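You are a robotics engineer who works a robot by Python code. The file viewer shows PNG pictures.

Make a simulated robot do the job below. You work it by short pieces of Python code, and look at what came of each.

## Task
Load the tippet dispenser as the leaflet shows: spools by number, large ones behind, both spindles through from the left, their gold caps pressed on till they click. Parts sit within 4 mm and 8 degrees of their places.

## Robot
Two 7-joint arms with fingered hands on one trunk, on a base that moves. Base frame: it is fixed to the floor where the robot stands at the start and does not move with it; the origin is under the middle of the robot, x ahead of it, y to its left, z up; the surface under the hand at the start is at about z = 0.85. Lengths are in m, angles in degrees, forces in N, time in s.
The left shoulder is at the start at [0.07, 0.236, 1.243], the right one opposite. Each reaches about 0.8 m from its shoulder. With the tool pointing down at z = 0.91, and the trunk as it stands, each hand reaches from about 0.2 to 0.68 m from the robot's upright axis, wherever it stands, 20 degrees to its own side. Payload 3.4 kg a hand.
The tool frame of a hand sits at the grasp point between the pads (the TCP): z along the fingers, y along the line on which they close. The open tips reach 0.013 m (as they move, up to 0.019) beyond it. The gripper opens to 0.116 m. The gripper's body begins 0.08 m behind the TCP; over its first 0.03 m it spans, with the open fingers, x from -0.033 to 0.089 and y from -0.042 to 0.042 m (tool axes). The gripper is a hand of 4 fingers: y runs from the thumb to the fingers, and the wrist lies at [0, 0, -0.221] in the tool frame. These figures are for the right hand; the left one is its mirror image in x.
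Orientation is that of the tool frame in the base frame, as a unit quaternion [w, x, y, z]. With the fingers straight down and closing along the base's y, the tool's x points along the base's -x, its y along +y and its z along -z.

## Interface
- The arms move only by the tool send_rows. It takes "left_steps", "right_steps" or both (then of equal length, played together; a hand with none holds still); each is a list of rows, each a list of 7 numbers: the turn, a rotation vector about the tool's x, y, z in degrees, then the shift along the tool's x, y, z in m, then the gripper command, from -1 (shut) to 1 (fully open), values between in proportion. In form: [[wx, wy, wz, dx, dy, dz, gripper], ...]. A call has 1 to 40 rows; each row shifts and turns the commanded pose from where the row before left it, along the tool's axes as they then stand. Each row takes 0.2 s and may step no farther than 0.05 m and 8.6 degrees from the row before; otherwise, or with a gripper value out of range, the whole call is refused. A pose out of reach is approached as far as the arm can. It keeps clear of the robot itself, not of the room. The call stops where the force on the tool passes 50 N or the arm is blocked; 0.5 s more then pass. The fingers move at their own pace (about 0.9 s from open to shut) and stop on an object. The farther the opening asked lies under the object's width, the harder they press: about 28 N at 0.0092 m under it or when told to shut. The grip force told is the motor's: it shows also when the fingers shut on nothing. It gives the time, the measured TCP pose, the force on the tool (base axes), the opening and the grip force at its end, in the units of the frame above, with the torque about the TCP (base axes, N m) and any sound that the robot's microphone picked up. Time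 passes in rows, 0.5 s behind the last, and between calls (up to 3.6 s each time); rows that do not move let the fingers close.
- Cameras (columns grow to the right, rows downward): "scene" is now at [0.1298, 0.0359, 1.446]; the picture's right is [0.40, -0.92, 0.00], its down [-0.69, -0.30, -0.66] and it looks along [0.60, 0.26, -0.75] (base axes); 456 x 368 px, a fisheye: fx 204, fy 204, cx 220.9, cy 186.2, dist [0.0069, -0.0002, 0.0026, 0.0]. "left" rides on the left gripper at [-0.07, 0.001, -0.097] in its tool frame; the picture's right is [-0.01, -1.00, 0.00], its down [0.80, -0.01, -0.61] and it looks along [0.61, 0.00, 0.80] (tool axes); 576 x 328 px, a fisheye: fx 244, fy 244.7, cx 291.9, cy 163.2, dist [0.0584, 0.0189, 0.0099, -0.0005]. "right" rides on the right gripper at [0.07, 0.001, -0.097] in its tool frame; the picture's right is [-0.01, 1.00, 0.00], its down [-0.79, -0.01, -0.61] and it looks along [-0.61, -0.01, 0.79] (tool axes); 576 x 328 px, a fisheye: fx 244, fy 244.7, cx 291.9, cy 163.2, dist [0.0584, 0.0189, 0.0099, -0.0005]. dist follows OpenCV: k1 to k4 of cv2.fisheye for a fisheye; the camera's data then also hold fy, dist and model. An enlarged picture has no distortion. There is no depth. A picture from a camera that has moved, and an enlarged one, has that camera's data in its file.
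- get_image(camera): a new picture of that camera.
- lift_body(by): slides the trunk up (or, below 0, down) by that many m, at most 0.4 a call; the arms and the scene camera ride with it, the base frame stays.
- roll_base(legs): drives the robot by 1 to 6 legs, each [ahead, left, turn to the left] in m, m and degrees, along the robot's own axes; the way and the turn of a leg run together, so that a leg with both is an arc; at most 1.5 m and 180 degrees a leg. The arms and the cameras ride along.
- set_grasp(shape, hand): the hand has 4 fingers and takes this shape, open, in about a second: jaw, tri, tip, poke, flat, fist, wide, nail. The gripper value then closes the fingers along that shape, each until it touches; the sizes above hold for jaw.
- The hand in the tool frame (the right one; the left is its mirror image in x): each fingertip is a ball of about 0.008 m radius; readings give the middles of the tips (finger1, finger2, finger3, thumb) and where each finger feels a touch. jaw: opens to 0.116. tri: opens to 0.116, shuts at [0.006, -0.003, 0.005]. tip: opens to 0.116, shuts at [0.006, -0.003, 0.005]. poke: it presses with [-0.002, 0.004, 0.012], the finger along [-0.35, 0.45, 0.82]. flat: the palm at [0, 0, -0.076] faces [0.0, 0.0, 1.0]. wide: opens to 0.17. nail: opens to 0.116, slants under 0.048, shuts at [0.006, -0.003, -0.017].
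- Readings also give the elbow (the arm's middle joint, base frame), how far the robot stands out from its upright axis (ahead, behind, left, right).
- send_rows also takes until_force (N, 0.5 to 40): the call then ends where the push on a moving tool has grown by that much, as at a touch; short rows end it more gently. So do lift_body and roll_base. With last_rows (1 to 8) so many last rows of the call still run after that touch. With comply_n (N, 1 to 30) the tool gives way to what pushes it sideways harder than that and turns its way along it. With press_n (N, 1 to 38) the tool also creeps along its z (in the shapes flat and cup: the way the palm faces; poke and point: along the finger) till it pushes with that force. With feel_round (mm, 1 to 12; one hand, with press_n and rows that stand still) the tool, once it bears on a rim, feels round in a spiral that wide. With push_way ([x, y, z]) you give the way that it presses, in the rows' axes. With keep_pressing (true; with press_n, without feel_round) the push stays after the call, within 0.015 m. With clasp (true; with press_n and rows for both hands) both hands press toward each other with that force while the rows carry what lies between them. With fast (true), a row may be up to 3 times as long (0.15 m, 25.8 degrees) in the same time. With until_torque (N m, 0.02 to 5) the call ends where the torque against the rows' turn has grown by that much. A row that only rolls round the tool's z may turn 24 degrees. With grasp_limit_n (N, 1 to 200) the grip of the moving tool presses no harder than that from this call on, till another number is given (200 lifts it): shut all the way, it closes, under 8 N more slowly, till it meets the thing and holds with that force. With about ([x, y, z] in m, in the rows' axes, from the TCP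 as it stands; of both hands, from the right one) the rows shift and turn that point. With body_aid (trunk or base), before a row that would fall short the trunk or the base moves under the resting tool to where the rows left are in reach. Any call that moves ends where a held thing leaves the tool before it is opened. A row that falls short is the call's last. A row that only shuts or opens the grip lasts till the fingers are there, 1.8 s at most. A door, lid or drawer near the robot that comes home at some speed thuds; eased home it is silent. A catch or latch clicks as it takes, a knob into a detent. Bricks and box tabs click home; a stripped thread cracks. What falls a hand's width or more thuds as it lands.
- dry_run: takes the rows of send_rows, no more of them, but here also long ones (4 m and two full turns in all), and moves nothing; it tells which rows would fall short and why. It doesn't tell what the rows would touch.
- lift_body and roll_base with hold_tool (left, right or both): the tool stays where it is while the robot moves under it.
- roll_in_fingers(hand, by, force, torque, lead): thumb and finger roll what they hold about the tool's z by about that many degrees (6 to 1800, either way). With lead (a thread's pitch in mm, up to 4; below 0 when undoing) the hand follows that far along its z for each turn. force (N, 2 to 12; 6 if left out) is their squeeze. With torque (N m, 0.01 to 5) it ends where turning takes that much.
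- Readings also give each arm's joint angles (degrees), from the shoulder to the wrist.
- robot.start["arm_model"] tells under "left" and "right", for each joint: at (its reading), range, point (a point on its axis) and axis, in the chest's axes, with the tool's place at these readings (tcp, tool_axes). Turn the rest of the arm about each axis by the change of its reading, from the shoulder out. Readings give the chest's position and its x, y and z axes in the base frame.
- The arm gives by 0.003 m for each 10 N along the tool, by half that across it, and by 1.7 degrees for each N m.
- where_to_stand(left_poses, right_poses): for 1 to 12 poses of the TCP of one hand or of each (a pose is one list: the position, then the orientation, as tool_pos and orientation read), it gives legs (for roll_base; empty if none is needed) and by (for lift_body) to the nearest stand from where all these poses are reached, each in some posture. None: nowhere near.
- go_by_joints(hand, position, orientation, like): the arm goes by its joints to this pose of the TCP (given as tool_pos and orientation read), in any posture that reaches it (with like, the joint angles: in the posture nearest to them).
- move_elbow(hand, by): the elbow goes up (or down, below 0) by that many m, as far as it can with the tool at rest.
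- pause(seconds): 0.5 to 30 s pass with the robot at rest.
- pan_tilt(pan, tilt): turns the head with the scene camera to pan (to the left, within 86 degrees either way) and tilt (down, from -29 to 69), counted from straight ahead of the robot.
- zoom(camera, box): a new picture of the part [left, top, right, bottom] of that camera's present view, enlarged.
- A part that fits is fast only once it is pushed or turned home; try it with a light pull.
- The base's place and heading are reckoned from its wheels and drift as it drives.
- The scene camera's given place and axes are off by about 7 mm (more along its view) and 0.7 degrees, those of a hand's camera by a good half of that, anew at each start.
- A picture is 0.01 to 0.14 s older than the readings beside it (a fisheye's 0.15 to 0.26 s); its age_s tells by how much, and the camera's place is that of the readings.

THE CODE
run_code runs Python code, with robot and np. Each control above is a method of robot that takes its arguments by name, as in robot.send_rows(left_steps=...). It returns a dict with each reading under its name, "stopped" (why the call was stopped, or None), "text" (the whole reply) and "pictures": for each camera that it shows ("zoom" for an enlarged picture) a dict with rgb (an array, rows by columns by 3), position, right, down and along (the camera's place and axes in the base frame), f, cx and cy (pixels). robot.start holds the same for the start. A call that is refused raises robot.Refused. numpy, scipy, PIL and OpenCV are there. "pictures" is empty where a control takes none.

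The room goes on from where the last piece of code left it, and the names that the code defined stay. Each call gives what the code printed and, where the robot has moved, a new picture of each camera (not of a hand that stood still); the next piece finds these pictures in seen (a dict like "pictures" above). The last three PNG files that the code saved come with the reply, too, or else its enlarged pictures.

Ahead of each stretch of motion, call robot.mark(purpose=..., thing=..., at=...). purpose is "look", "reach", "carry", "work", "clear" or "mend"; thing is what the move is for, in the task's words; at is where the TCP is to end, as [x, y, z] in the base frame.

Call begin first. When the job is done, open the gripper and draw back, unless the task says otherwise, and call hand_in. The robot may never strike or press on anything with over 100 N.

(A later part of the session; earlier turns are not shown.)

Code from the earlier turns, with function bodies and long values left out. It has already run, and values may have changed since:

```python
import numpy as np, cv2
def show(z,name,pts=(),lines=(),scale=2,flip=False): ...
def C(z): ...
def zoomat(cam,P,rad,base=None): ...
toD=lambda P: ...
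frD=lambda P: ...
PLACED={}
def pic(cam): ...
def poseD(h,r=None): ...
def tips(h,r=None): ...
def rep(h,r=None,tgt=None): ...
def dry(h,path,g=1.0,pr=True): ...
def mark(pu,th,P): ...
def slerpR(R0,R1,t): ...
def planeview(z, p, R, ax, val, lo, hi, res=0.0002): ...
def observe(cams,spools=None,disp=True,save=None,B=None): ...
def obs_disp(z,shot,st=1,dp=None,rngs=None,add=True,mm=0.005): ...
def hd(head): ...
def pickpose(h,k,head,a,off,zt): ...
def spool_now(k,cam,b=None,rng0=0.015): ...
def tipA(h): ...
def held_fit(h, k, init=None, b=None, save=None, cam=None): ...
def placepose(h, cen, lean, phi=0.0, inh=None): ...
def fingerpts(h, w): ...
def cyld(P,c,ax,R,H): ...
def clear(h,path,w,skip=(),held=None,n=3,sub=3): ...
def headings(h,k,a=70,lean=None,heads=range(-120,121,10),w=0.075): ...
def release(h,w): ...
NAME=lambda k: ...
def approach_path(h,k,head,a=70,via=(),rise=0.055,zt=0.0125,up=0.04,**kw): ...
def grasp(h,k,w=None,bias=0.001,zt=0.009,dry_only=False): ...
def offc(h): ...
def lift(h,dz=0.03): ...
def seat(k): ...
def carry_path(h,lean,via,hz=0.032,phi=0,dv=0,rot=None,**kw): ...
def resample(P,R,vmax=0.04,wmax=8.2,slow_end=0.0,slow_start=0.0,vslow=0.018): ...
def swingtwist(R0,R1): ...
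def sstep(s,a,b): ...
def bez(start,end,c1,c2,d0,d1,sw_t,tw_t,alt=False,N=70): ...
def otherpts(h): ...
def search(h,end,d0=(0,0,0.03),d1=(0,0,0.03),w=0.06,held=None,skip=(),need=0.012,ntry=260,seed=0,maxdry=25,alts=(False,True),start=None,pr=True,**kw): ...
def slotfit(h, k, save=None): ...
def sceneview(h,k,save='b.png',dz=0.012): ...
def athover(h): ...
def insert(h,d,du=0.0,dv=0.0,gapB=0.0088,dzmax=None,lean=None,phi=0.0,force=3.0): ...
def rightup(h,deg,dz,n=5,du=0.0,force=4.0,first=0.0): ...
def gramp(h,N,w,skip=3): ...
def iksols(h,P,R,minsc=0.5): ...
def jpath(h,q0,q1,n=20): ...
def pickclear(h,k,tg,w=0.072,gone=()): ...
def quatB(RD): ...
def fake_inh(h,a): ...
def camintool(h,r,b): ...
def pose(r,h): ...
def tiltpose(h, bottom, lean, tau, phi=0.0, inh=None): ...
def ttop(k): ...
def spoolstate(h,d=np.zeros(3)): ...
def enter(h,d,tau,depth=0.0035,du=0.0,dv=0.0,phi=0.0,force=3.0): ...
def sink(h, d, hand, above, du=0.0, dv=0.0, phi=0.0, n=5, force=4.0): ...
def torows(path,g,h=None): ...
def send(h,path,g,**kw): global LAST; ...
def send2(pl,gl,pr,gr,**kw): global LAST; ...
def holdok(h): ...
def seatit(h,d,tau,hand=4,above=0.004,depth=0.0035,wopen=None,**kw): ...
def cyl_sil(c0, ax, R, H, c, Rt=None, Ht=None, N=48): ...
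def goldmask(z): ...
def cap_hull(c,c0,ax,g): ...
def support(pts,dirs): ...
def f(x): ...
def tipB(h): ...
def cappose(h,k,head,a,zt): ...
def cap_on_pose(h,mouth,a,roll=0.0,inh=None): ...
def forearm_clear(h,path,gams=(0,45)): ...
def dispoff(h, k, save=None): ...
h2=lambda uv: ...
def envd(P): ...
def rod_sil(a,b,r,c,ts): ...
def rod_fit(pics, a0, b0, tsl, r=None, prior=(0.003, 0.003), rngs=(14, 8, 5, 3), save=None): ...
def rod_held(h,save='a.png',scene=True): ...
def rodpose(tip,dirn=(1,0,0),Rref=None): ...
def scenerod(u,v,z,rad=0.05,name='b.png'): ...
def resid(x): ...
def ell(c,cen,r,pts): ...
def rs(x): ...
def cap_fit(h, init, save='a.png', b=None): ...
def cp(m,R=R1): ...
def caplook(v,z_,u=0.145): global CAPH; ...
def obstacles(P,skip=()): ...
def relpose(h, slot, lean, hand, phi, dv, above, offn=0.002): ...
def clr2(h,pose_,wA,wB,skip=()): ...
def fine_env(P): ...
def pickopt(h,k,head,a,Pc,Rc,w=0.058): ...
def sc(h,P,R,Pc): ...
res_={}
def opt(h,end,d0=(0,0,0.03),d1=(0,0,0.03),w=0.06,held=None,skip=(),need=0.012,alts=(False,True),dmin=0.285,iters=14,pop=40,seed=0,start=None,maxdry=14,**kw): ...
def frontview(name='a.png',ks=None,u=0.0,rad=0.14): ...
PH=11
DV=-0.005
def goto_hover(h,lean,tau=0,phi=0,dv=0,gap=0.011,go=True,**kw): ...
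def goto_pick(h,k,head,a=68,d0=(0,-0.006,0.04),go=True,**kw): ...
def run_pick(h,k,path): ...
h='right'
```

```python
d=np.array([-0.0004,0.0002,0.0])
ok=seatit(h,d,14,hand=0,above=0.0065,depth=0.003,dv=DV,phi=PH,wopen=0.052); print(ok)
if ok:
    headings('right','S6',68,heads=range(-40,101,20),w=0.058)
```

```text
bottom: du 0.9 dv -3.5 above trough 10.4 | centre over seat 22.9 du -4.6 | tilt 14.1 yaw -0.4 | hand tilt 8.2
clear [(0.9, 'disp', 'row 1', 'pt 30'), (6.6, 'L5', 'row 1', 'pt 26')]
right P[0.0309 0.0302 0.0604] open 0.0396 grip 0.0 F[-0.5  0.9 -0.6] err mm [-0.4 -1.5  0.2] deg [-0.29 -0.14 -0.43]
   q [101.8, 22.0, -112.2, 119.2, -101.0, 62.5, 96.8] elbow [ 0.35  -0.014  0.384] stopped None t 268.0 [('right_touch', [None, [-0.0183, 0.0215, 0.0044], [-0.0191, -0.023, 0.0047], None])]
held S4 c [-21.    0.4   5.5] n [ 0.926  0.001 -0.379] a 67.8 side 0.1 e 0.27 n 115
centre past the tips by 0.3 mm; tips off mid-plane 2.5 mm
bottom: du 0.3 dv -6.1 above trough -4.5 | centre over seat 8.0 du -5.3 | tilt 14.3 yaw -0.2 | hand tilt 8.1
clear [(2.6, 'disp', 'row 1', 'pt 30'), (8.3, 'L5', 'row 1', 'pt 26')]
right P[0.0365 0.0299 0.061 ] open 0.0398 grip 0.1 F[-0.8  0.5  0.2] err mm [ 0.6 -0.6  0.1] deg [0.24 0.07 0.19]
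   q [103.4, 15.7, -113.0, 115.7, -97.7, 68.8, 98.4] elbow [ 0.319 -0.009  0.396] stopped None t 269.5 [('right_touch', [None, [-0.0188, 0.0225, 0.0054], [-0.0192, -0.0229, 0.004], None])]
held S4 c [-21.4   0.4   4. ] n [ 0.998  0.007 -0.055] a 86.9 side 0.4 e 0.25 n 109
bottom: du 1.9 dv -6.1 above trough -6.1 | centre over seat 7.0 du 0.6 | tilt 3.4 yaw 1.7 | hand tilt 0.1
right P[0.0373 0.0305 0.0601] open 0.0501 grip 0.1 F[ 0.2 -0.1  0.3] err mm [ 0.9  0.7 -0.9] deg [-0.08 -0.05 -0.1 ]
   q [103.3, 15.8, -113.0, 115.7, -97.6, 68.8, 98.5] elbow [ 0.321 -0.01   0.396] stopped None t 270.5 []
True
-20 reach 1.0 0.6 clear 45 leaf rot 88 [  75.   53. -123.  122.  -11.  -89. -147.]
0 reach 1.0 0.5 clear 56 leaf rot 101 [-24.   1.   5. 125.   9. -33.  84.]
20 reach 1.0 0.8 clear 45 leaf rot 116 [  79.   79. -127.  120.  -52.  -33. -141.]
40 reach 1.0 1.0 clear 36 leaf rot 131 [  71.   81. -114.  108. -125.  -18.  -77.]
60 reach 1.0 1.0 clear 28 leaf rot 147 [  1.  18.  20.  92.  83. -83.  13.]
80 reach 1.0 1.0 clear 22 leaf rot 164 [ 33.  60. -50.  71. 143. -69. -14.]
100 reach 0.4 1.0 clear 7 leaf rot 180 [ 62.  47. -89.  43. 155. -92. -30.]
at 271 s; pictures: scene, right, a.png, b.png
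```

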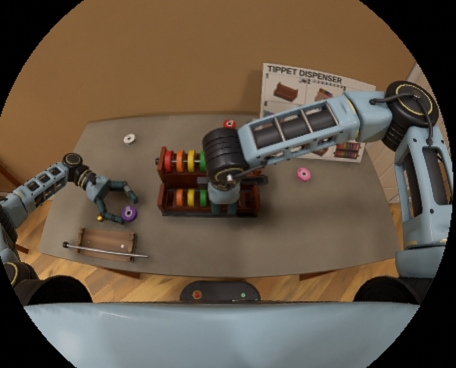

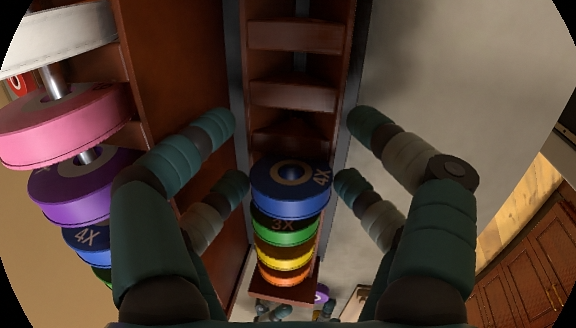

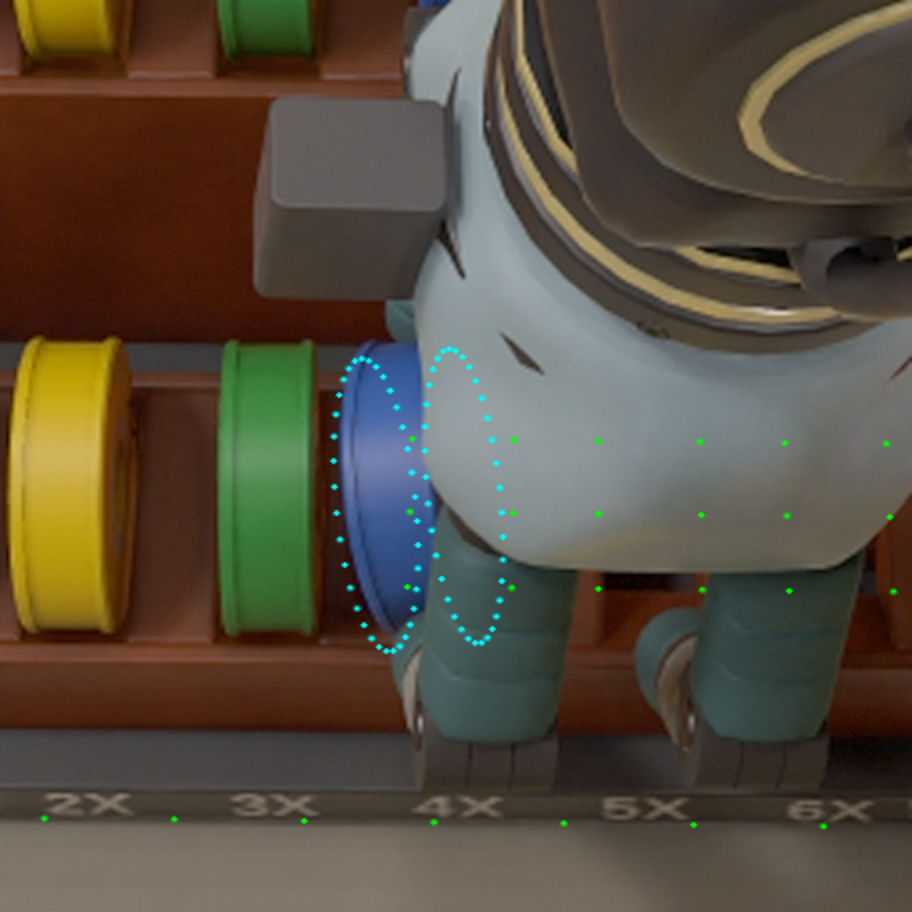

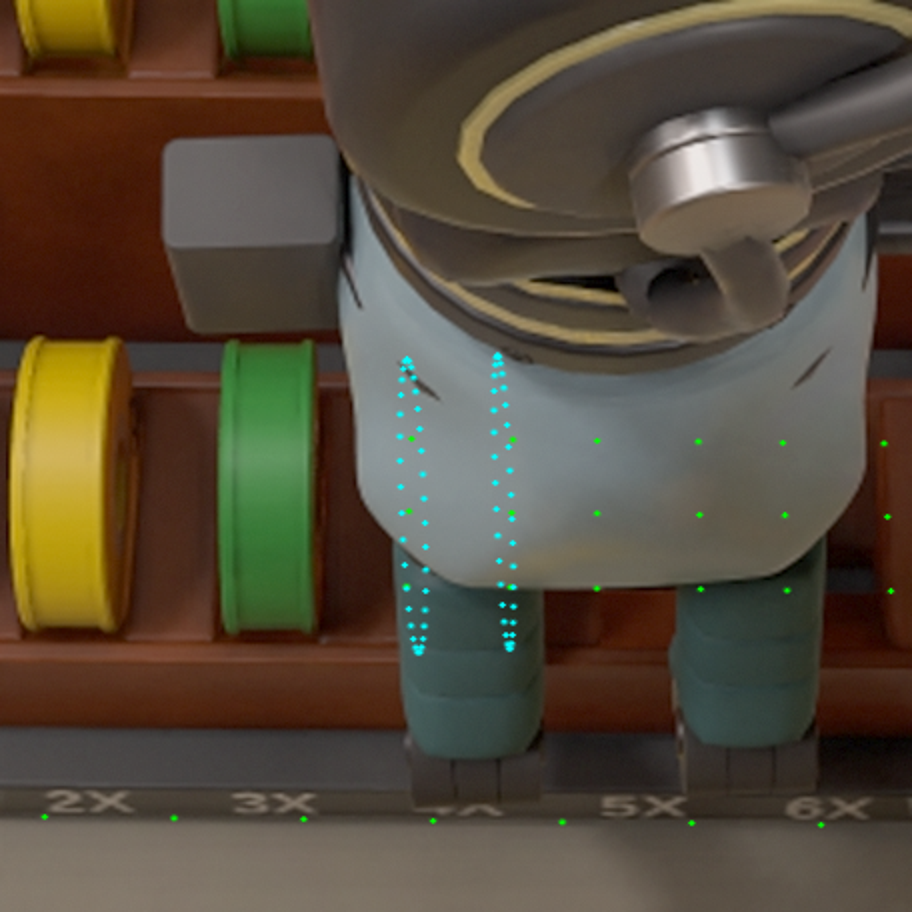

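```python
PLACED['S5']=1
for hand,offn,above in ((8,-0.003,0.008),(4,-0.0045,0.008),(0,-0.003,0.007),(-4,-0.002,0.0065),(-8,-0.002,0.006),(-8,-0.001,0.006),(-12,0.0,0.006),(-12,-0.001,0.006)):
    print('R',hand,offn,above,clr2('right',relpose('right',6,1,hand,PH,DV,above,offn),0.045,0.041,skip=('S6',))[:3])
for hand,offn,above,dv,ph in ((0,-0.006,0.011,-0.002,8),(-6,-0.003,0.009,-0.002,8),(-12,0.001,0.007,-0.002,8),(-16,0.001,0.007,-0.003,9)):
    print('L',hand,offn,above,clr2('right',relpose('right',6,-1,hand,ph,dv,above,offn),0.045,0.041,skip=('S6',))[:3])
PLACED['S6']=1
for hand,offn in ((22,0.002),(17,0.0),(14,-0.001),(12,0.001),(6,0.001)):
    print('7',hand,offn,clr2('left',relpose('left',7,1,hand,PH,DV,0.007,offn),0.045,0.041,skip=('S7',))[:2])
del PLACED['S5'],PLACED['S6']
path=goto_pick('right','S6',-20,a=69,go=False)
```

```text
R 8 -0.003 0.008 [(-0.7, 'disp', 26), (9.8, 'L7', 26), (10.9, 'L6', 5)]
R 4 -0.0045 0.008 [(2.2, 'disp', 26), (10.6, 'L7', 26), (11.0, 'L6', 5)]
R 0 -0.003 0.007 [(2.2, 'disp', 20), (10.9, 'L6', 5), (11.6, 'L7', 26)]
R -4 -0.002 0.0065 [(1.3, 'disp', 20), (10.8, 'L6', 6), (12.5, 'L7', 25)]
R -8 -0.002 0.006 [(1.6, 'disp', 20), (10.6, 'L6', 6), (13.3, 'L7', 25)]
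R -8 -0.001 0.006 [(0.6, 'disp', 20), (10.5, 'L6', 6), (13.3, 'L7', 25)]
R -12 0.0 0.006 [(0.2, 'disp', 20), (10.5, 'L6', 6), (13.6, 'L5', 6)]
R -12 -0.001 0.006 [(1.2, 'disp', 20), (10.7, 'L6', 6), (13.1, 'L5', 6)]
L 0 -0.006 0.011 [(-0.3, 'S5', 30), (4.1, 'disp', 13), (5.8, 'L6', 15)]
L -6 -0.003 0.009 [(0.3, 'S5', 30), (3.7, 'disp', 14), (5.2, 'L6', 16)]
L -12 0.001 0.007 [(1.0, 'S5', 30), (2.5, 'disp', 14), (4.4, 'L6', 16)]
L -16 0.001 0.007 [(1.7, 'S5', 30), (4.0, 'disp', 14), (6.9, 'L6', 16)]
7 22 0.002 [(-1.5, 'disp', 36), (12.6, 'L7', 35)]
7 17 0.0 [(-1.2, 'disp', 36), (11.0, 'L7', 35)]
7 14 -0.001 [(-0.3, 'disp', 36), (10.6, 'L7', 35)]
7 12 0.001 [(-0.4, 'disp', 36), (10.8, 'L7', 35)]
7 6 0.001 [(2.5, 'disp', 36), (10.8, 'L7', 35)]
no path; 35 cands
   (False, 'right hand would fall short: row 14, 15 (row 14: joint 3, 5 at its end (1 is at the shoulder); short by 0.036 m and 6.0 degrees; another posture of the arm reaches the last pose; with body_aid the rob')
   (False, 'right hand would fall short: row 13, 14, 15 (row 13: joint 3, 5 at its end (1 is at the shoulder); short by 0.006 m and 1.0 degrees; another posture of the arm reaches the last pose; with body_aid the')
   (False, 'right hand would fall short: row 13, 14, 15 (row 13: joint 3, 5 at its end (1 is at the shoulder); short by 0.006 m and 1.0 degrees; another posture of the arm reaches the last pose; with body_aid the')
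   (False, 'right hand would fall short: row 16, 17, 18 (row 16: joint 3, 5 at its end (1 is at the shoulder); short by 0.033 m and 2.0 degrees; another posture of the arm reaches the last pose; with body_aid the')
at 271 s; pictures: scene
```

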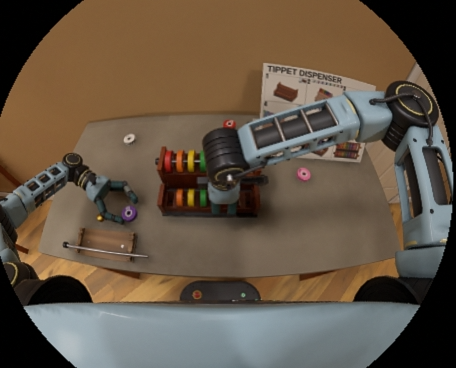

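```python
print([ (j['range']) for j in robot.start['arm_model']['right']['joints']] if 'joints' in robot.start['arm_model']['right'] else robot.start['arm_model']['right'])
for head in (-35,-20,0,20,40,60):
    tg=pickpose('right','S6',head,69,0,0.0135); Q,El=iksols('right',*tg,0.25); Qd=np.degrees(Q); print(head,pickclear('right','S6',tg,0.058))
    for sg in (1,-1):
        m=(np.sign(Qd[:,5])==sg)&(Qd[:,2]<60); 
        if m.any():
            q=Qd[m]; o=np.argsort(El[m][:,2]); print('   ',sg,[(q[i].round(0).astype(int).tolist(),round(El[m][i,2],2)) for i in o[[0,len(o)//2,-1]]])
```

```text
{'at': [90.5, -3.41, -62.57, 67.43, 79.18, -115.3, -21.48], 'range': [[-66.0, 170.0], [-23.0, 147.0], [-147.0, 147.0], [2.0, 144.0], [-164.0, 164.0], [-115.0, 115.0], [-172.0, 172.0]], 'point': [[0.0671, -0.1712, 0.0], [0.0671, -0.2381, -0.0001], [0.149, -0.2332, 0.0008], [0.3384, -0.1965, 0.0161], [0.3975, -0.123, 0.0532], [0.4655, 0.0504, 0.142], [0.4657, 0.0505, 0.087]], 'axis': [[0.0, -1.0, -0.0016], [0.0111, 0.0016, -0.9999], [0.9982, 0.0595, 0.0112], [0.0176, -0.4613, 0.8871], [0.3295, 0.8403, 0.4304], [0.9305, -0.3663, 0.0027], [0.0038, 0.0021, -1.0]], 'slides': [False, False, False, False, False, False, False], 'tcp': [0.4664, 0.0509, -0.0794], 'tool_axes': [[-1.0, 0.0001, -0.0038], [0.0001, 1.0, 0.0021], [0.0038, 0.0021, -1.0]]}
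-35 (16, 'disp')
    1 [([-12, 5, -19, 116, 122, 64, -27], np.float64(0.07)), ([2, 30, -39, 116, 136, 84, -10], np.float64(0.1)), ([37, 47, -79, 116, 159, 100, 14], np.float64(0.18))]
    -1 [([-12, 5, -19, 116, -58, -64, 153], np.float64(0.07)), ([47, 48, -90, 116, -15, -102, -159], np.float64(0.21)), ([92, 30, -141, 116, 19, -101, -123], np.float64(0.33))]
-20 (47, 'leaf')
    1 [([-21, 5, -11, 123, 137, 45, -43], np.float64(0.08)), ([-11, 33, -27, 123, 140, 63, -18], np.float64(0.11)), ([43, 59, -89, 123, 157, 85, 17], np.float64(0.22))]
    -1 [([-21, 5, -11, 123, -43, -45, 137], np.float64(0.08)), ([-11, 33, -27, 123, -40, -63, 162], np.float64(0.11)), ([88, 46, -138, 123, -6, -91, -137], np.float64(0.32))]
0 (58, 'leaf')
    1 [([-22, 38, -12, 125, 158, 36, -34], np.float64(0.13)), ([5, 67, -48, 125, 148, 50, 5], np.float64(0.22)), ([90, 63, -142, 125, 151, 66, 36], np.float64(0.32))]
    -1 [([-24, -3, 7, 125, 12, -32, 77], np.float64(0.09)), ([-23, 34, -10, 125, -20, -35, 140], np.float64(0.12)), ([90, 63, -142, 125, -29, -66, -144], np.float64(0.32))]
20 (47, 'leaf')
    1 [([-17, -6, 22, 120, -127, 53, -145], np.float64(0.08)), ([-26, 36, 2, 120, -135, 21, -102], np.float64(0.14)), ([91, 76, -141, 120, 126, 36, 43], np.float64(0.33))]
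    -1 [([-17, -6, 22, 120, 53, -53, 35], np.float64(0.08)), ([-26, 40, 1, 120, 40, -19, 85], np.float64(0.15)), ([91, 76, -141, 120, -54, -36, -137], np.float64(0.33))]
40 (37, 'leaf')
    1 [([-3, -4, 32, 108, -116, 79, -161], np.float64(0.07)), ([-18, 34, 9, 108, -89, 43, -152], np.float64(0.12)), ([88, 79, -134, 108, 62, 22, 98], np.float64(0.32))]
    -1 [([-3, -4, 32, 108, 64, -79, 19], np.float64(0.07)), ([-19, 37, 8, 108, 93, -40, 28], np.float64(0.13)), ([88, 79, -134, 108, -118, -22, -82], np.float64(0.32))]
60 (29, 'leaf')
    1 [([20, 73, -49, 92, -21, 40, 163], np.float64(0.26)), ([64, 76, -102, 92, 4, 38, 146], np.float64(0.3)), ([92, 71, -137, 92, 23, 40, 134], np.float64(0.33))]
    -1 [([8, 5, 33, 92, 70, -97, 10], np.float64(0.08)), ([-3, 33, 9, 92, 99, -70, 12], np.float64(0.12)), ([92, 71, -137, 92, -157, -40, -46], np.float64(0.33))]
at 271 s; pictures: none, as the robot has not moved
```

```python
for head in (35,55):
    print(head); res_[head]=goto_pick('right','S6',head,a=69,go=False,alts=(False,))
```

```text
35
path ok: 21 rows, 0.43 m (direct 0.29), alt False, 0 dry fails, forearm 0.095 [(3.7, 'disp', 'row 1', 'pt 23'), (3.8, 'S4', 'row 1', 'pt 0'), (5.4, 'S6', 'row 21', 'pt 0')]
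55
path ok: 23 rows, 0.43 m (direct 0.28), alt False, 0 dry fails, forearm 0.095 [(3.7, 'disp', 'row 1', 'pt 23'), (3.8, 'S4', 'row 1', 'pt 0'), (5.4, 'S6', 'row 23', 'pt 0')]
at 271 s; pictures: scene
```

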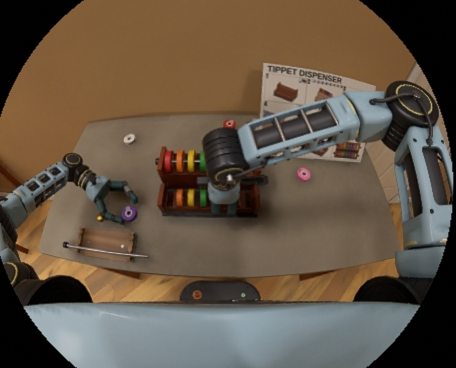

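```python
run_pick('right','S6',res_[35])
frontview('c.png',ks=['S2','S3','S4'],u=-0.01,rad=0.07)
h='left'; mark('reach',NAME('S5'),poseD(h)[0]+[0,0,-0.005]); ok=grasp(h,'S5',bias=-0.0005,zt=0.0095)
if holdok(h):
    lift(h,0.03)
    if holdok(h): d=goto_hover(h,1,tau=15,phi=PH,dv=DV)
```

```text
right P[0.2953 0.1486 0.038 ] open 0.0583 grip 0.0 F[ 0.6 -0.1  1. ] err mm [-1.9  3.   5.2] deg [-1.17  0.26 -0.6 ]
   q [-6.2, 78.9, -31.1, 113.6, -129.0, -6.3, -78.5] elbow [ 0.538 -0.258  0.278] stopped None t 277.9 []
seen [0.2992 0.1445 0.0138] map [0.2989 0.1433 0.014 ] dz 0.9 e 0.24 n 117
shift mm [ 2.6 -1.8 -9.8]
seen [-0.2349 -0.0028  0.0138] map [-0.2342  0.0003  0.014 ] dz 1.1 e 0.30 n 126
shift mm [ 1.3 -6.1 -5.1]
left P[-0.2323 -0.0041  0.0283] open 0.0402 grip 0.0 F[-0.2 -0.2  1.7] err mm [-0.3  0.2 -0.3] deg [0.03 0.04 0.07]
   q [51.5, 69.6, -82.0, 81.2, 144.1, -88.1, -32.2] elbow [-0.447 -0.179  0.273] stopped None t 279.9 [('left_touch', [None, [0.0187, 0.0245, 0.0058], [0.0219, -0.0287, 0.0115], None])]
held S5 c [21.  -0.2  3.8] n [-0.922  0.004 -0.387] a 67.3 side 0.2 e 0.30 n 122
touch ok True [[-0.019, 0.0272, 0.0053], [0.0184, 0.0307, 0.005], [0.0187, -0.0291, 0.0053], [-0.0184, -0.0278, 0.0052]]
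centre past the tips by -2.2 mm; tips off mid-plane 1.7 mm
left P[-0.2297 -0.0052  0.0574] open 0.0404 grip 0.1 F[ 0.2 -0.1 -0.7] err mm [ 2.6 -1.1 -1. ] deg [-0.03 -0.   -0.03]
   q [53.0, 73.1, -80.1, 86.3, 144.7, -88.6, -28.5] elbow [-0.454 -0.188  0.284] stopped None t 281.1 [('left_touch', [None, [0.018, 0.0224, 0.0051], [0.0199, -0.0228, 0.0047], None])]
held S5 c [21.4 -1.1  4.1] n [-0.917 -0.003 -0.4  ] a 66.4 side -0.2 e 0.26 n 124
centre past the tips by -1.6 mm; tips off mid-plane 1.5 mm
path ok: 14 rows, 0.35 m (direct 0.29), alt False, 0 dry fails, forearm 0.066 [(6.7, 'disp', 'row 14', 'pt 12'), (8.7, 'L6', 'row 14', 'pt 14'), (10.4, 'S4', 'row 14', 'pt 59')]
left P[0.0614 0.0308 0.0744] open 0.0396 grip 0.0 F[ 0.5 -0.3 -0.2] err mm [ 0.7 -1.5  0. ] deg [ 0.07 -0.19 -0.26]
   q [87.7, 7.8, -96.8, 104.7, 76.9, -93.7, 100.9] elbow [-0.212 -0.003  0.329] stopped None t 285.2 [('left_touch', [None, [0.0184, 0.0214, 0.0051], [0.0187, -0.0218, 0.0051], None])]
held S5 c [21.6 -0.5  4.3] n [-0.913 -0.015 -0.409] a 65.9 side -0.9 e 0.37 n 125
centre past the tips by -1.5 mm; tips off mid-plane 2.1 mm
spool-seat mm [-5.4 -5.7 23.3] n [ 0.963 -0.019  0.269]
slot offset by hand cam mm [-1.  -1.6 -0.9] rot deg [ 0.2   0.07 -0.08] e 0.15 n 46
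offset mm [-1.  -1.6 -1.2] e 0.24 n 81
(array([-0.001 , -0.0016, -0.0012]), 81, np.float64(0.24031033690324305))
bottom: du 0.7 dv -5.8 above trough 10.9 | centre over seat 23.3 du -5.4 | tilt 15.6 yaw -1.1 | hand tilt 8.6
at 285 s; pictures: scene, right, left, c.png, a.png, b.png
```

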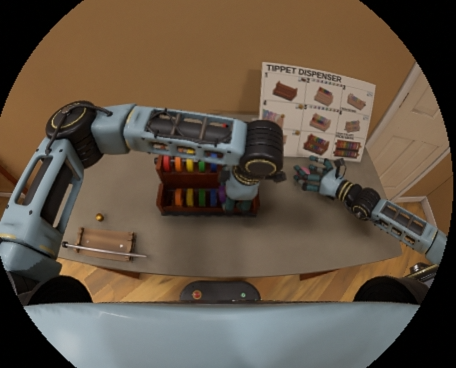

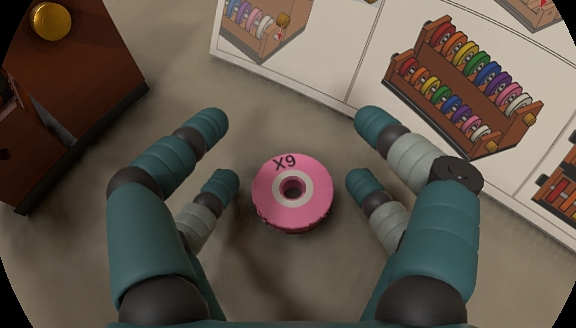

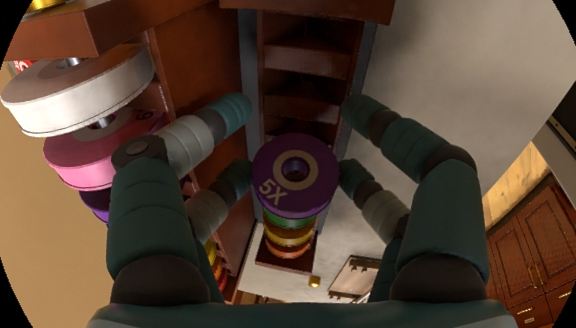

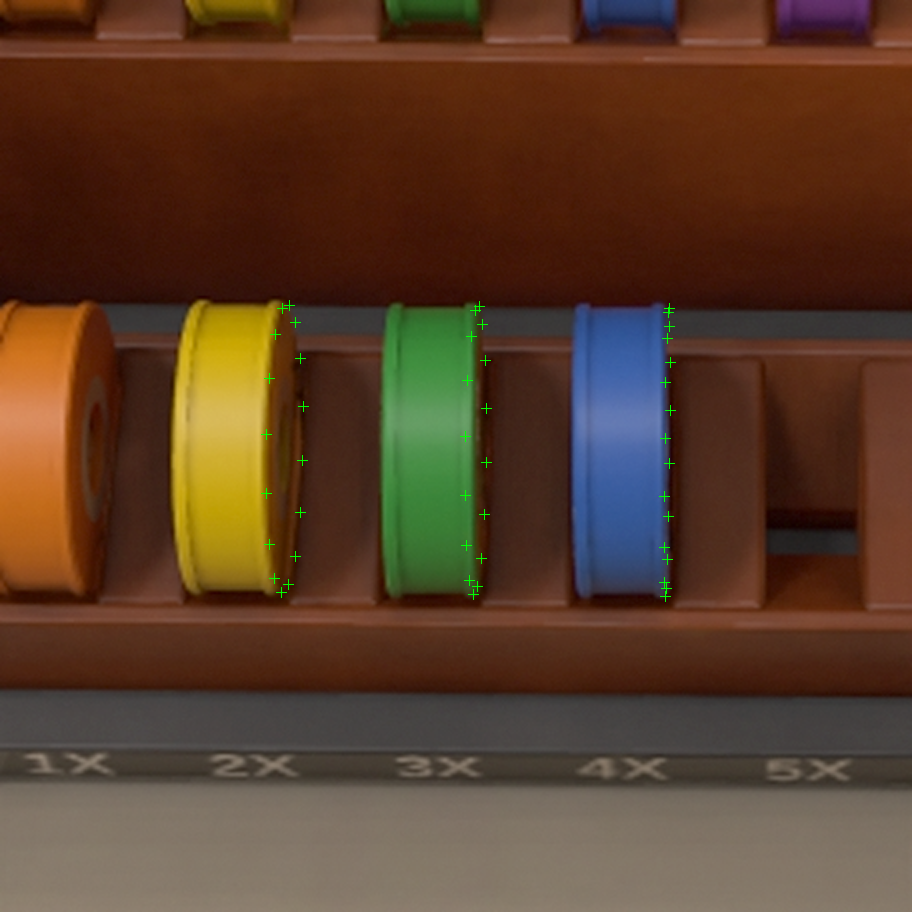

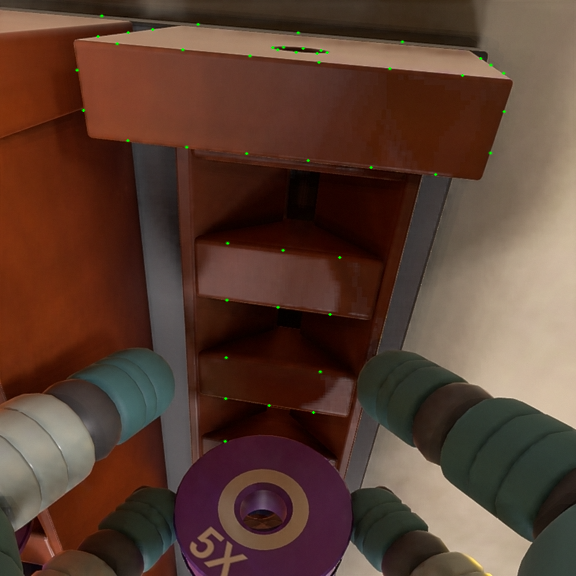

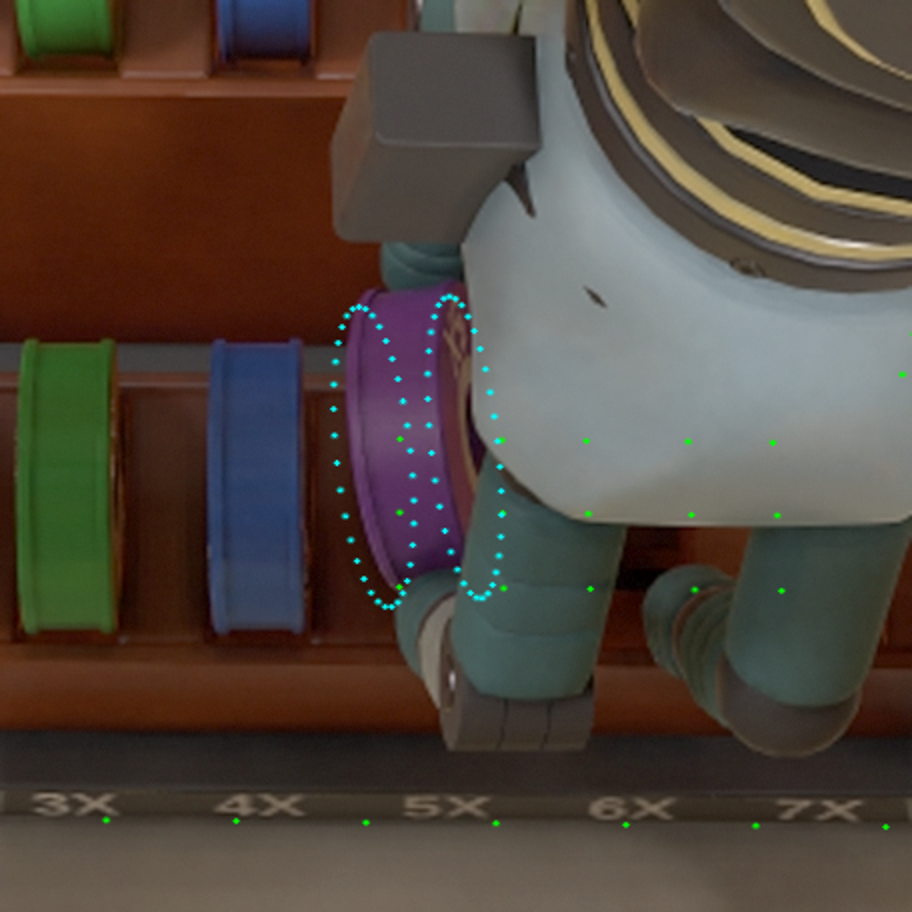

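```python
d=np.array([-0.0013,-0.0018,-0.0012])
ok=seatit(h,d,16,hand=0,above=0.0075,depth=0.002,dv=DV,phi=PH,wopen=0.052); print(ok)
if ok:
    headings('left','S7',68,heads=range(-60,1,10),w=0.058)
```

```text
bottom: du 2.0 dv -4.0 above trough 12.1 | centre over seat 24.5 du -4.1 | tilt 15.6 yaw -1.1 | hand tilt 8.6
clear [(-0.1, 'disp', 'row 1', 'pt 0'), (7.2, 'L6', 'row 1', 'pt 16')]
left P[0.0594 0.0297 0.0586] open 0.0398 grip 0.0 F[ 0.2  0.6 -0.9] err mm [-0.5 -0.4  0.2] deg [-0.09  0.02 -0.06]
   q [86.1, 8.2, -98.1, 104.6, 75.1, -92.3, 102.1] elbow [-0.213 -0.001  0.321] stopped None t 286.9 [('left_touch', [None, [0.0174, 0.0212, 0.0061], [0.0188, -0.0222, 0.004], None])]
held S5 c [21.3 -0.8  4. ] n [-0.9    0.003 -0.436] a 64.1 side 0.1 e 0.23 n 119
centre past the tips by -1.7 mm; tips off mid-plane 1.8 mm
bottom: du 1.1 dv -5.6 above trough -3.3 | centre over seat 8.8 du -5.8 | tilt 17.9 yaw 0.6 | hand tilt 8.4
clear [(1.1, 'disp', 'row 1', 'pt 0'), (8.1, 'L6', 'row 1', 'pt 16')]
left P[0.0642 0.0289 0.059 ] open 0.0403 grip 0.1 F[-1.6  0.2 -0.3] err mm [-0.2 -0.  -0.3] deg [-0.05  0.41  0.18]
   q [84.7, 14.0, -96.6, 110.3, 71.9, -86.3, 101.7] elbow [-0.243 -0.005  0.318] stopped None t 288.2 [('left_touch', [None, [0.0185, 0.0233, 0.0045], [0.019, -0.0218, 0.0034], None])]
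held S5 c [21.3  0.2  2.9] n [-0.985 -0.001 -0.17 ] a 80.2 side -0.1 e 0.26 n 110
bottom: du 3.1 dv -5.0 above trough -5.3 | centre over seat 7.5 du -0.8 | tilt 9.9 yaw 2.1 | hand tilt 0.5
left P[0.0649 0.0292 0.0589] open 0.0511 grip 0.0 F[ 0.  -0.4  0. ] err mm [ 0.7  0.2 -0.1] deg [-0.1  -0.15  0.01]
   q [84.6, 14.0, -96.6, 110.3, 71.9, -86.1, 101.7] elbow [-0.242 -0.006  0.311] stopped None t 289.1 []
True
-50 reach 1.0 1.0 clear 108 wall rot 73 [ 41.  30.  -1.  36.  93. -72.  -2.]
-40 reach 1.0 1.0 clear 110 wall rot 77 [ 28.  27.   8.  56.  85. -63.  11.]
-30 reach 1.0 1.0 clear 114 wall rot 82 [ 20.  23.  12.  69.  76. -54.  23.]
-20 reach 1.0 1.0 clear 97 capL rot 88 [ 13.  29.   1.  79.  72. -37.  41.]
-10 reach 1.0 1.0 clear 83 capL rot 94 [ 10.  31.  -5.  85.  50. -27.  71.]
0 reach 1.0 1.0 clear 81 capL rot 100 [ 10.  34. -12.  89.  15. -26. 112.]
at 289 s; pictures: scene, left, a.png, b.png
```

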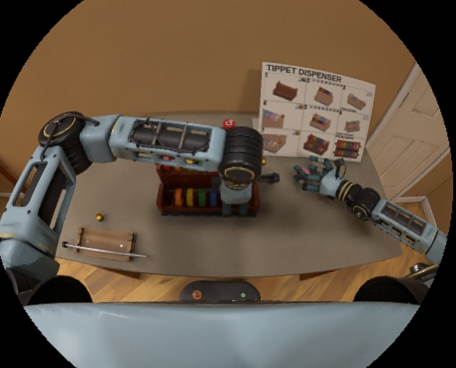

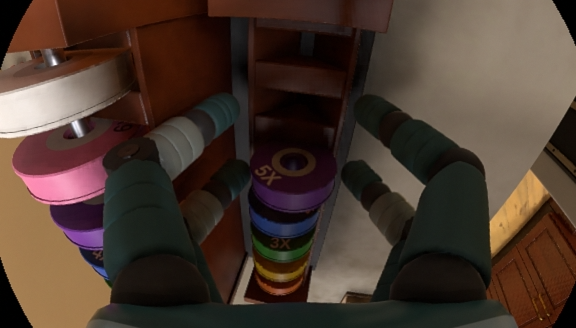

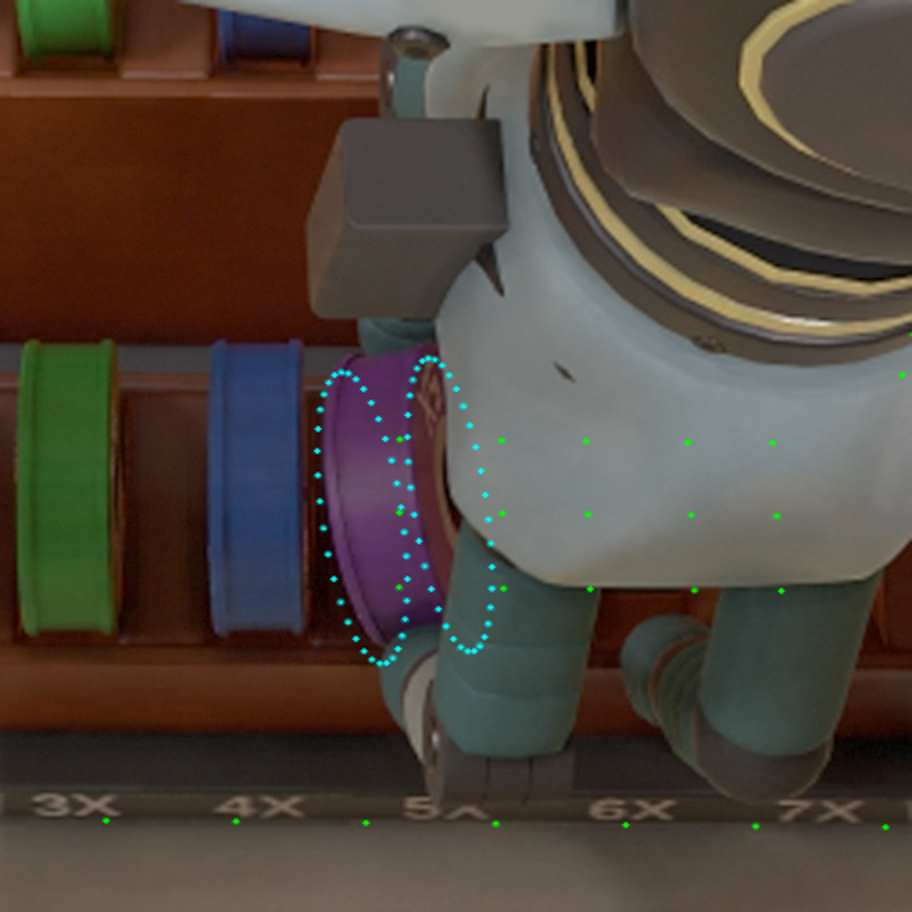

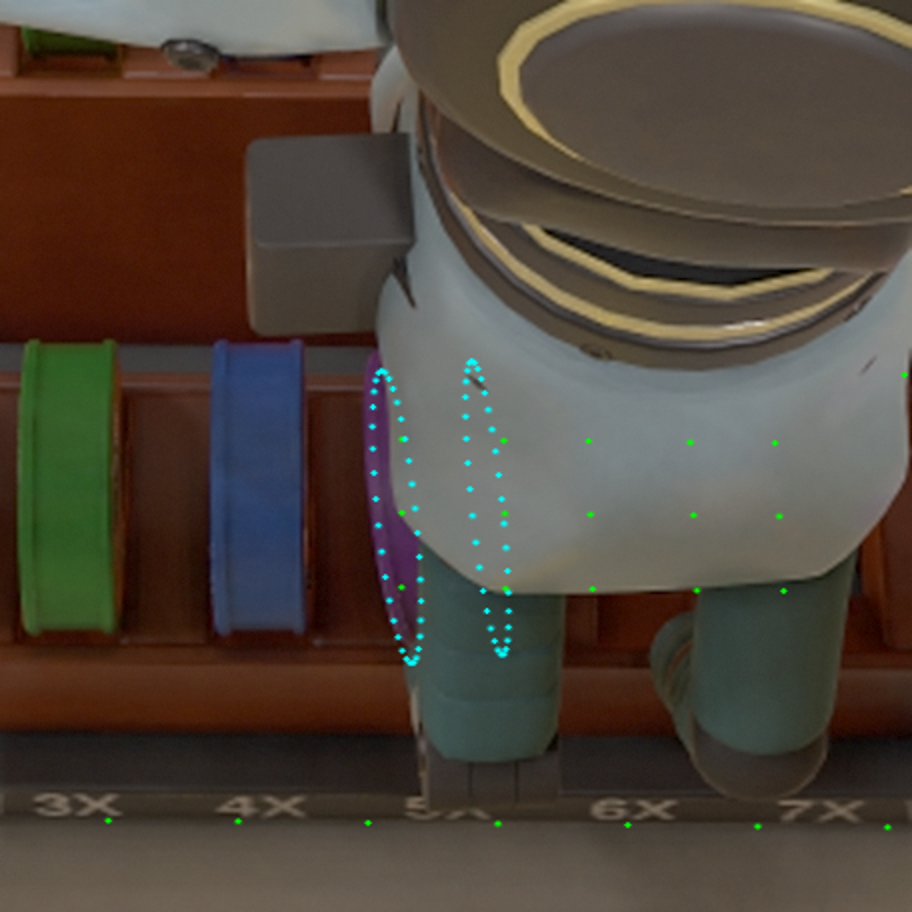

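```python
def seated_fit(h,k,d=np.zeros(3),save='a.png'):
    p,R=poseD(h); lean=np.sign(toD(C(pic(h))['position'])[0]-seat(k)[0])
    c,n=held_fit(h,k,init=(R.T@(seat(k)+d+[0,0,0.001]-p),R.T@[lean,0,0.05]/1.00125),save=save); nW=R@n
    print('rest - seat mm',((p+R@c-seat(k)-d)*1000).round(1),'tilt %.1f yaw %.1f'%(np.degrees(np.arcsin(nW[2])),np.degrees(np.arcsin(nW[1]))))
dd,n_,e_=dispoff('left','S5'); seated_fit('left','S5',dd)
z=zoomat('scene',frD(seat('S5')),0.05,pic('scene')); show(C(z),'b.png')
```

```text
offset mm [ 0.7 -1.7 -1.2] e 0.32 n 55
held S5 c [18.9  1.4  8. ] n [-0.998 -0.036  0.046] a 92.6 side -2.1 e 0.24 n 106
rest - seat mm [ 0.4 -2.7  2.6] tilt -2.5 yaw 2.5
at 289 s; pictures: a.png, b.png
```

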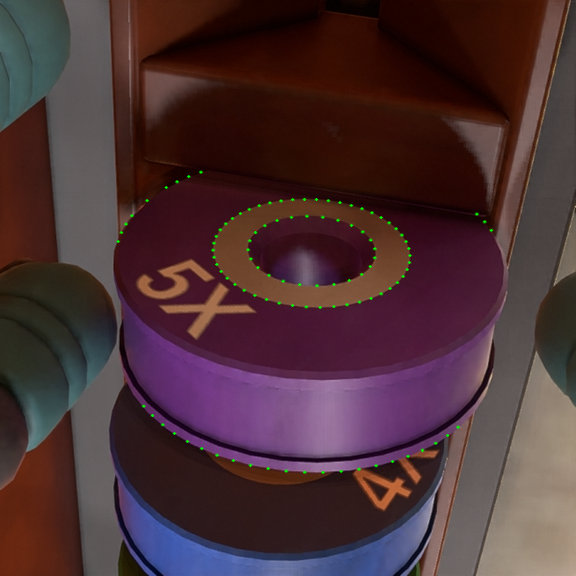

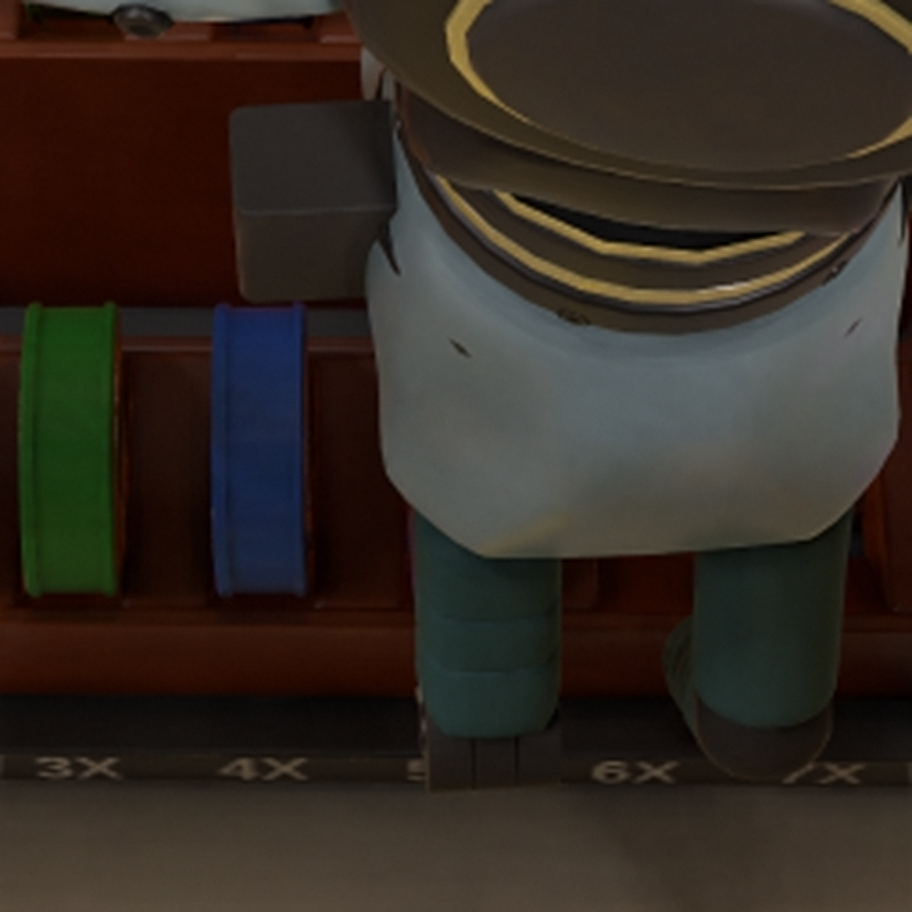

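```python
path=goto_pick('left','S7',-42,a=70,d0=(0,-0.004,0.04),alts=(False,))
frontview('a.png',ks=['S3','S4','S5'],u=0.03,rad=0.07)
```

```text
path ok: 16 rows, 0.60 m (direct 0.46), alt False, 0 dry fails, forearm 0.054 [(1.7, 'S5', 'row 1', 'pt 30'), (4.3, 'disp', 'row 1', 'pt 13'), (5.4, 'S7', 'row 16', 'pt 20')]
left P[-0.3141  0.2991  0.0348] open 0.0569 grip 0.0 F[-0.   0.9 -0.2] err mm [-3.1 -0.1  2. ] deg [0.11 0.12 0.03]
   q [37.1, 50.1, -42.0, 54.2, 140.0, -45.9, -2.8] elbow [-0.399 -0.145  0.205] stopped None t 293.7 []
seen [-0.3117  0.299   0.0138] map [-0.3127  0.2973  0.014 ] dz -0.3 e 0.32 n 114
shift mm [ 3.8  1.4 -6.5]
at 294 s; pictures: scene, left, a.png
```

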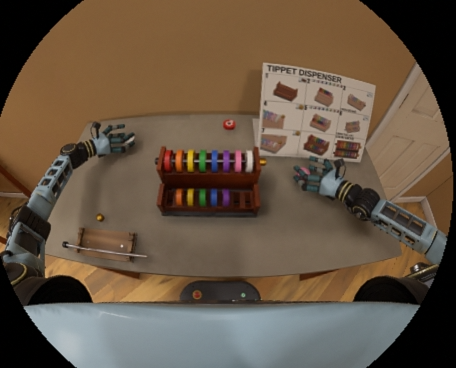

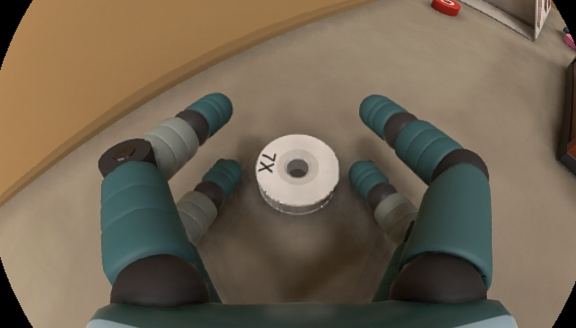

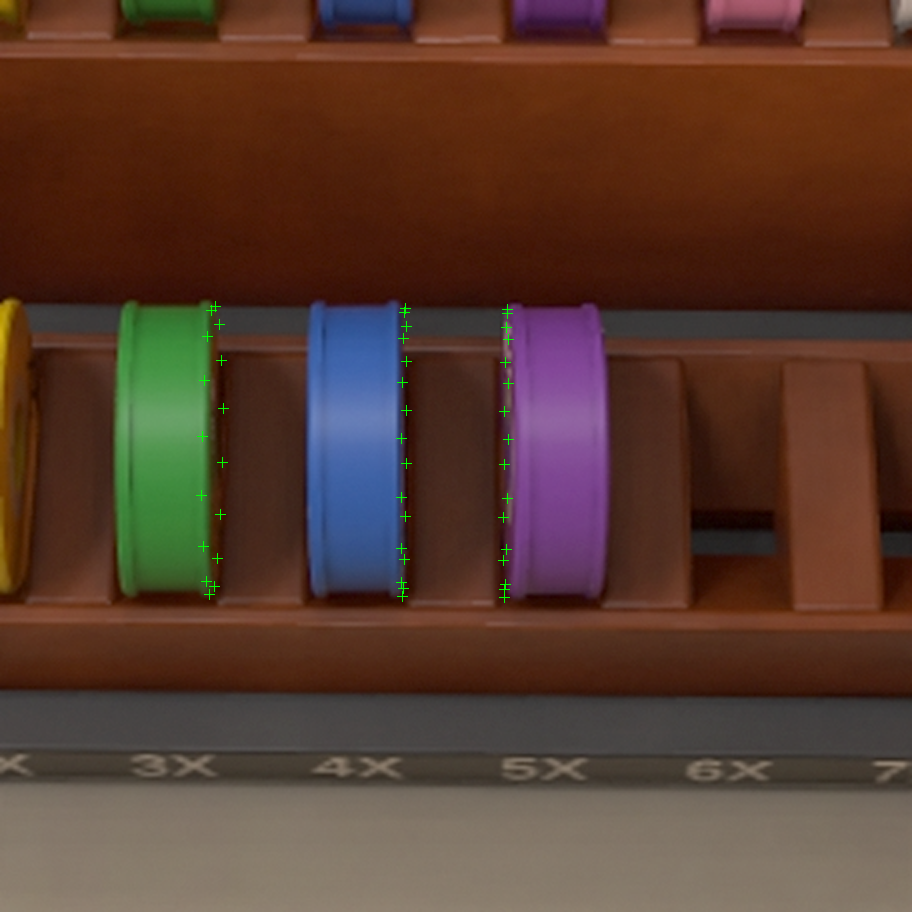

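```python
h='right'; rep(h); mark('reach',NAME('S6'),poseD(h)[0]+[0,0,-0.006]); ok=grasp(h,'S6',bias=-0.001,zt=0.0088)
if holdok(h):
    lift(h,0.03)
    if holdok(h): path=goto_hover(h,1,tau=16,phi=PH,dv=DV,go=False)
```

```text
right P[0.2942 0.147  0.0369] open 0.0583 grip 0.0 F[-0.3 -0.6 -0.2]
   q [-5.7, 79.0, -31.6, 113.7, -129.3, -6.4, -78.4] elbow [ 0.537 -0.258  0.274] stopped None t 293.7 []
seen [0.2989 0.1428 0.0138] map [0.2989 0.1433 0.014 ] dz 0.4 e 0.25 n 120
shift mm [ 3.7 -2.2 -8.9]
right P[0.2969 0.1454 0.0279] open 0.0404 grip 0.0 F[-0.  -0.1  0.4] err mm [-1.   0.7 -0.1] deg [ 0.01 -0.1   0.05]
   q [-5.0, 78.4, -33.5, 112.4, -130.4, -7.6, -78.2] elbow [ 0.538 -0.256  0.272] stopped None t 296.4 [('right_touch', [None, [-0.0188, 0.0223, 0.005], [-0.0175, -0.0222, 0.0048], None])]
held S6 c [-19.8   0.5   3.9] n [ 0.932 -0.009 -0.362] a 68.8 side -0.5 e 0.30 n 123
touch ok True [[0.0186, 0.028, 0.0054], [-0.0188, 0.0295, 0.0053], [-0.0186, -0.0288, 0.0041], [0.0192, -0.0284, 0.0048]]
centre past the tips by -1.1 mm; tips off mid-plane 0.7 mm
right P[0.2976 0.1452 0.0565] open 0.0402 grip 0.1 F[-0.3  0.4  0.3] err mm [ 0.8 -0.2 -1.5] deg [-0.06 -0.04 -0.02]
   q [-13.5, 82.7, -22.9, 116.8, -122.6, -6.3, -82.2] elbow [ 0.54  -0.26   0.294] stopped None t 297.3 [('right_touch', [None, [-0.0188, 0.0221, 0.005], [-0.0181, -0.0218, 0.005], None])]
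held S6 c [-19.8   0.4   4.1] n [ 0.932 -0.004 -0.362] a 68.8 side -0.2 e 0.34 n 118
centre past the tips by -1.0 mm; tips off mid-plane 0.6 mm
path ok: 21 rows, 0.33 m (direct 0.24), alt False, 0 dry fails, forearm 0.122 [(3.4, 'disp', 'row 21', 'pt 25'), (10.0, 'S5', 'row 21', 'pt 59'), (10.6, 'L7', 'row 21', 'pt 24')]
at 297 s; pictures: scene, right, 1138_zoom.png, 1142_zoom.png, 1146_zoom.png
```

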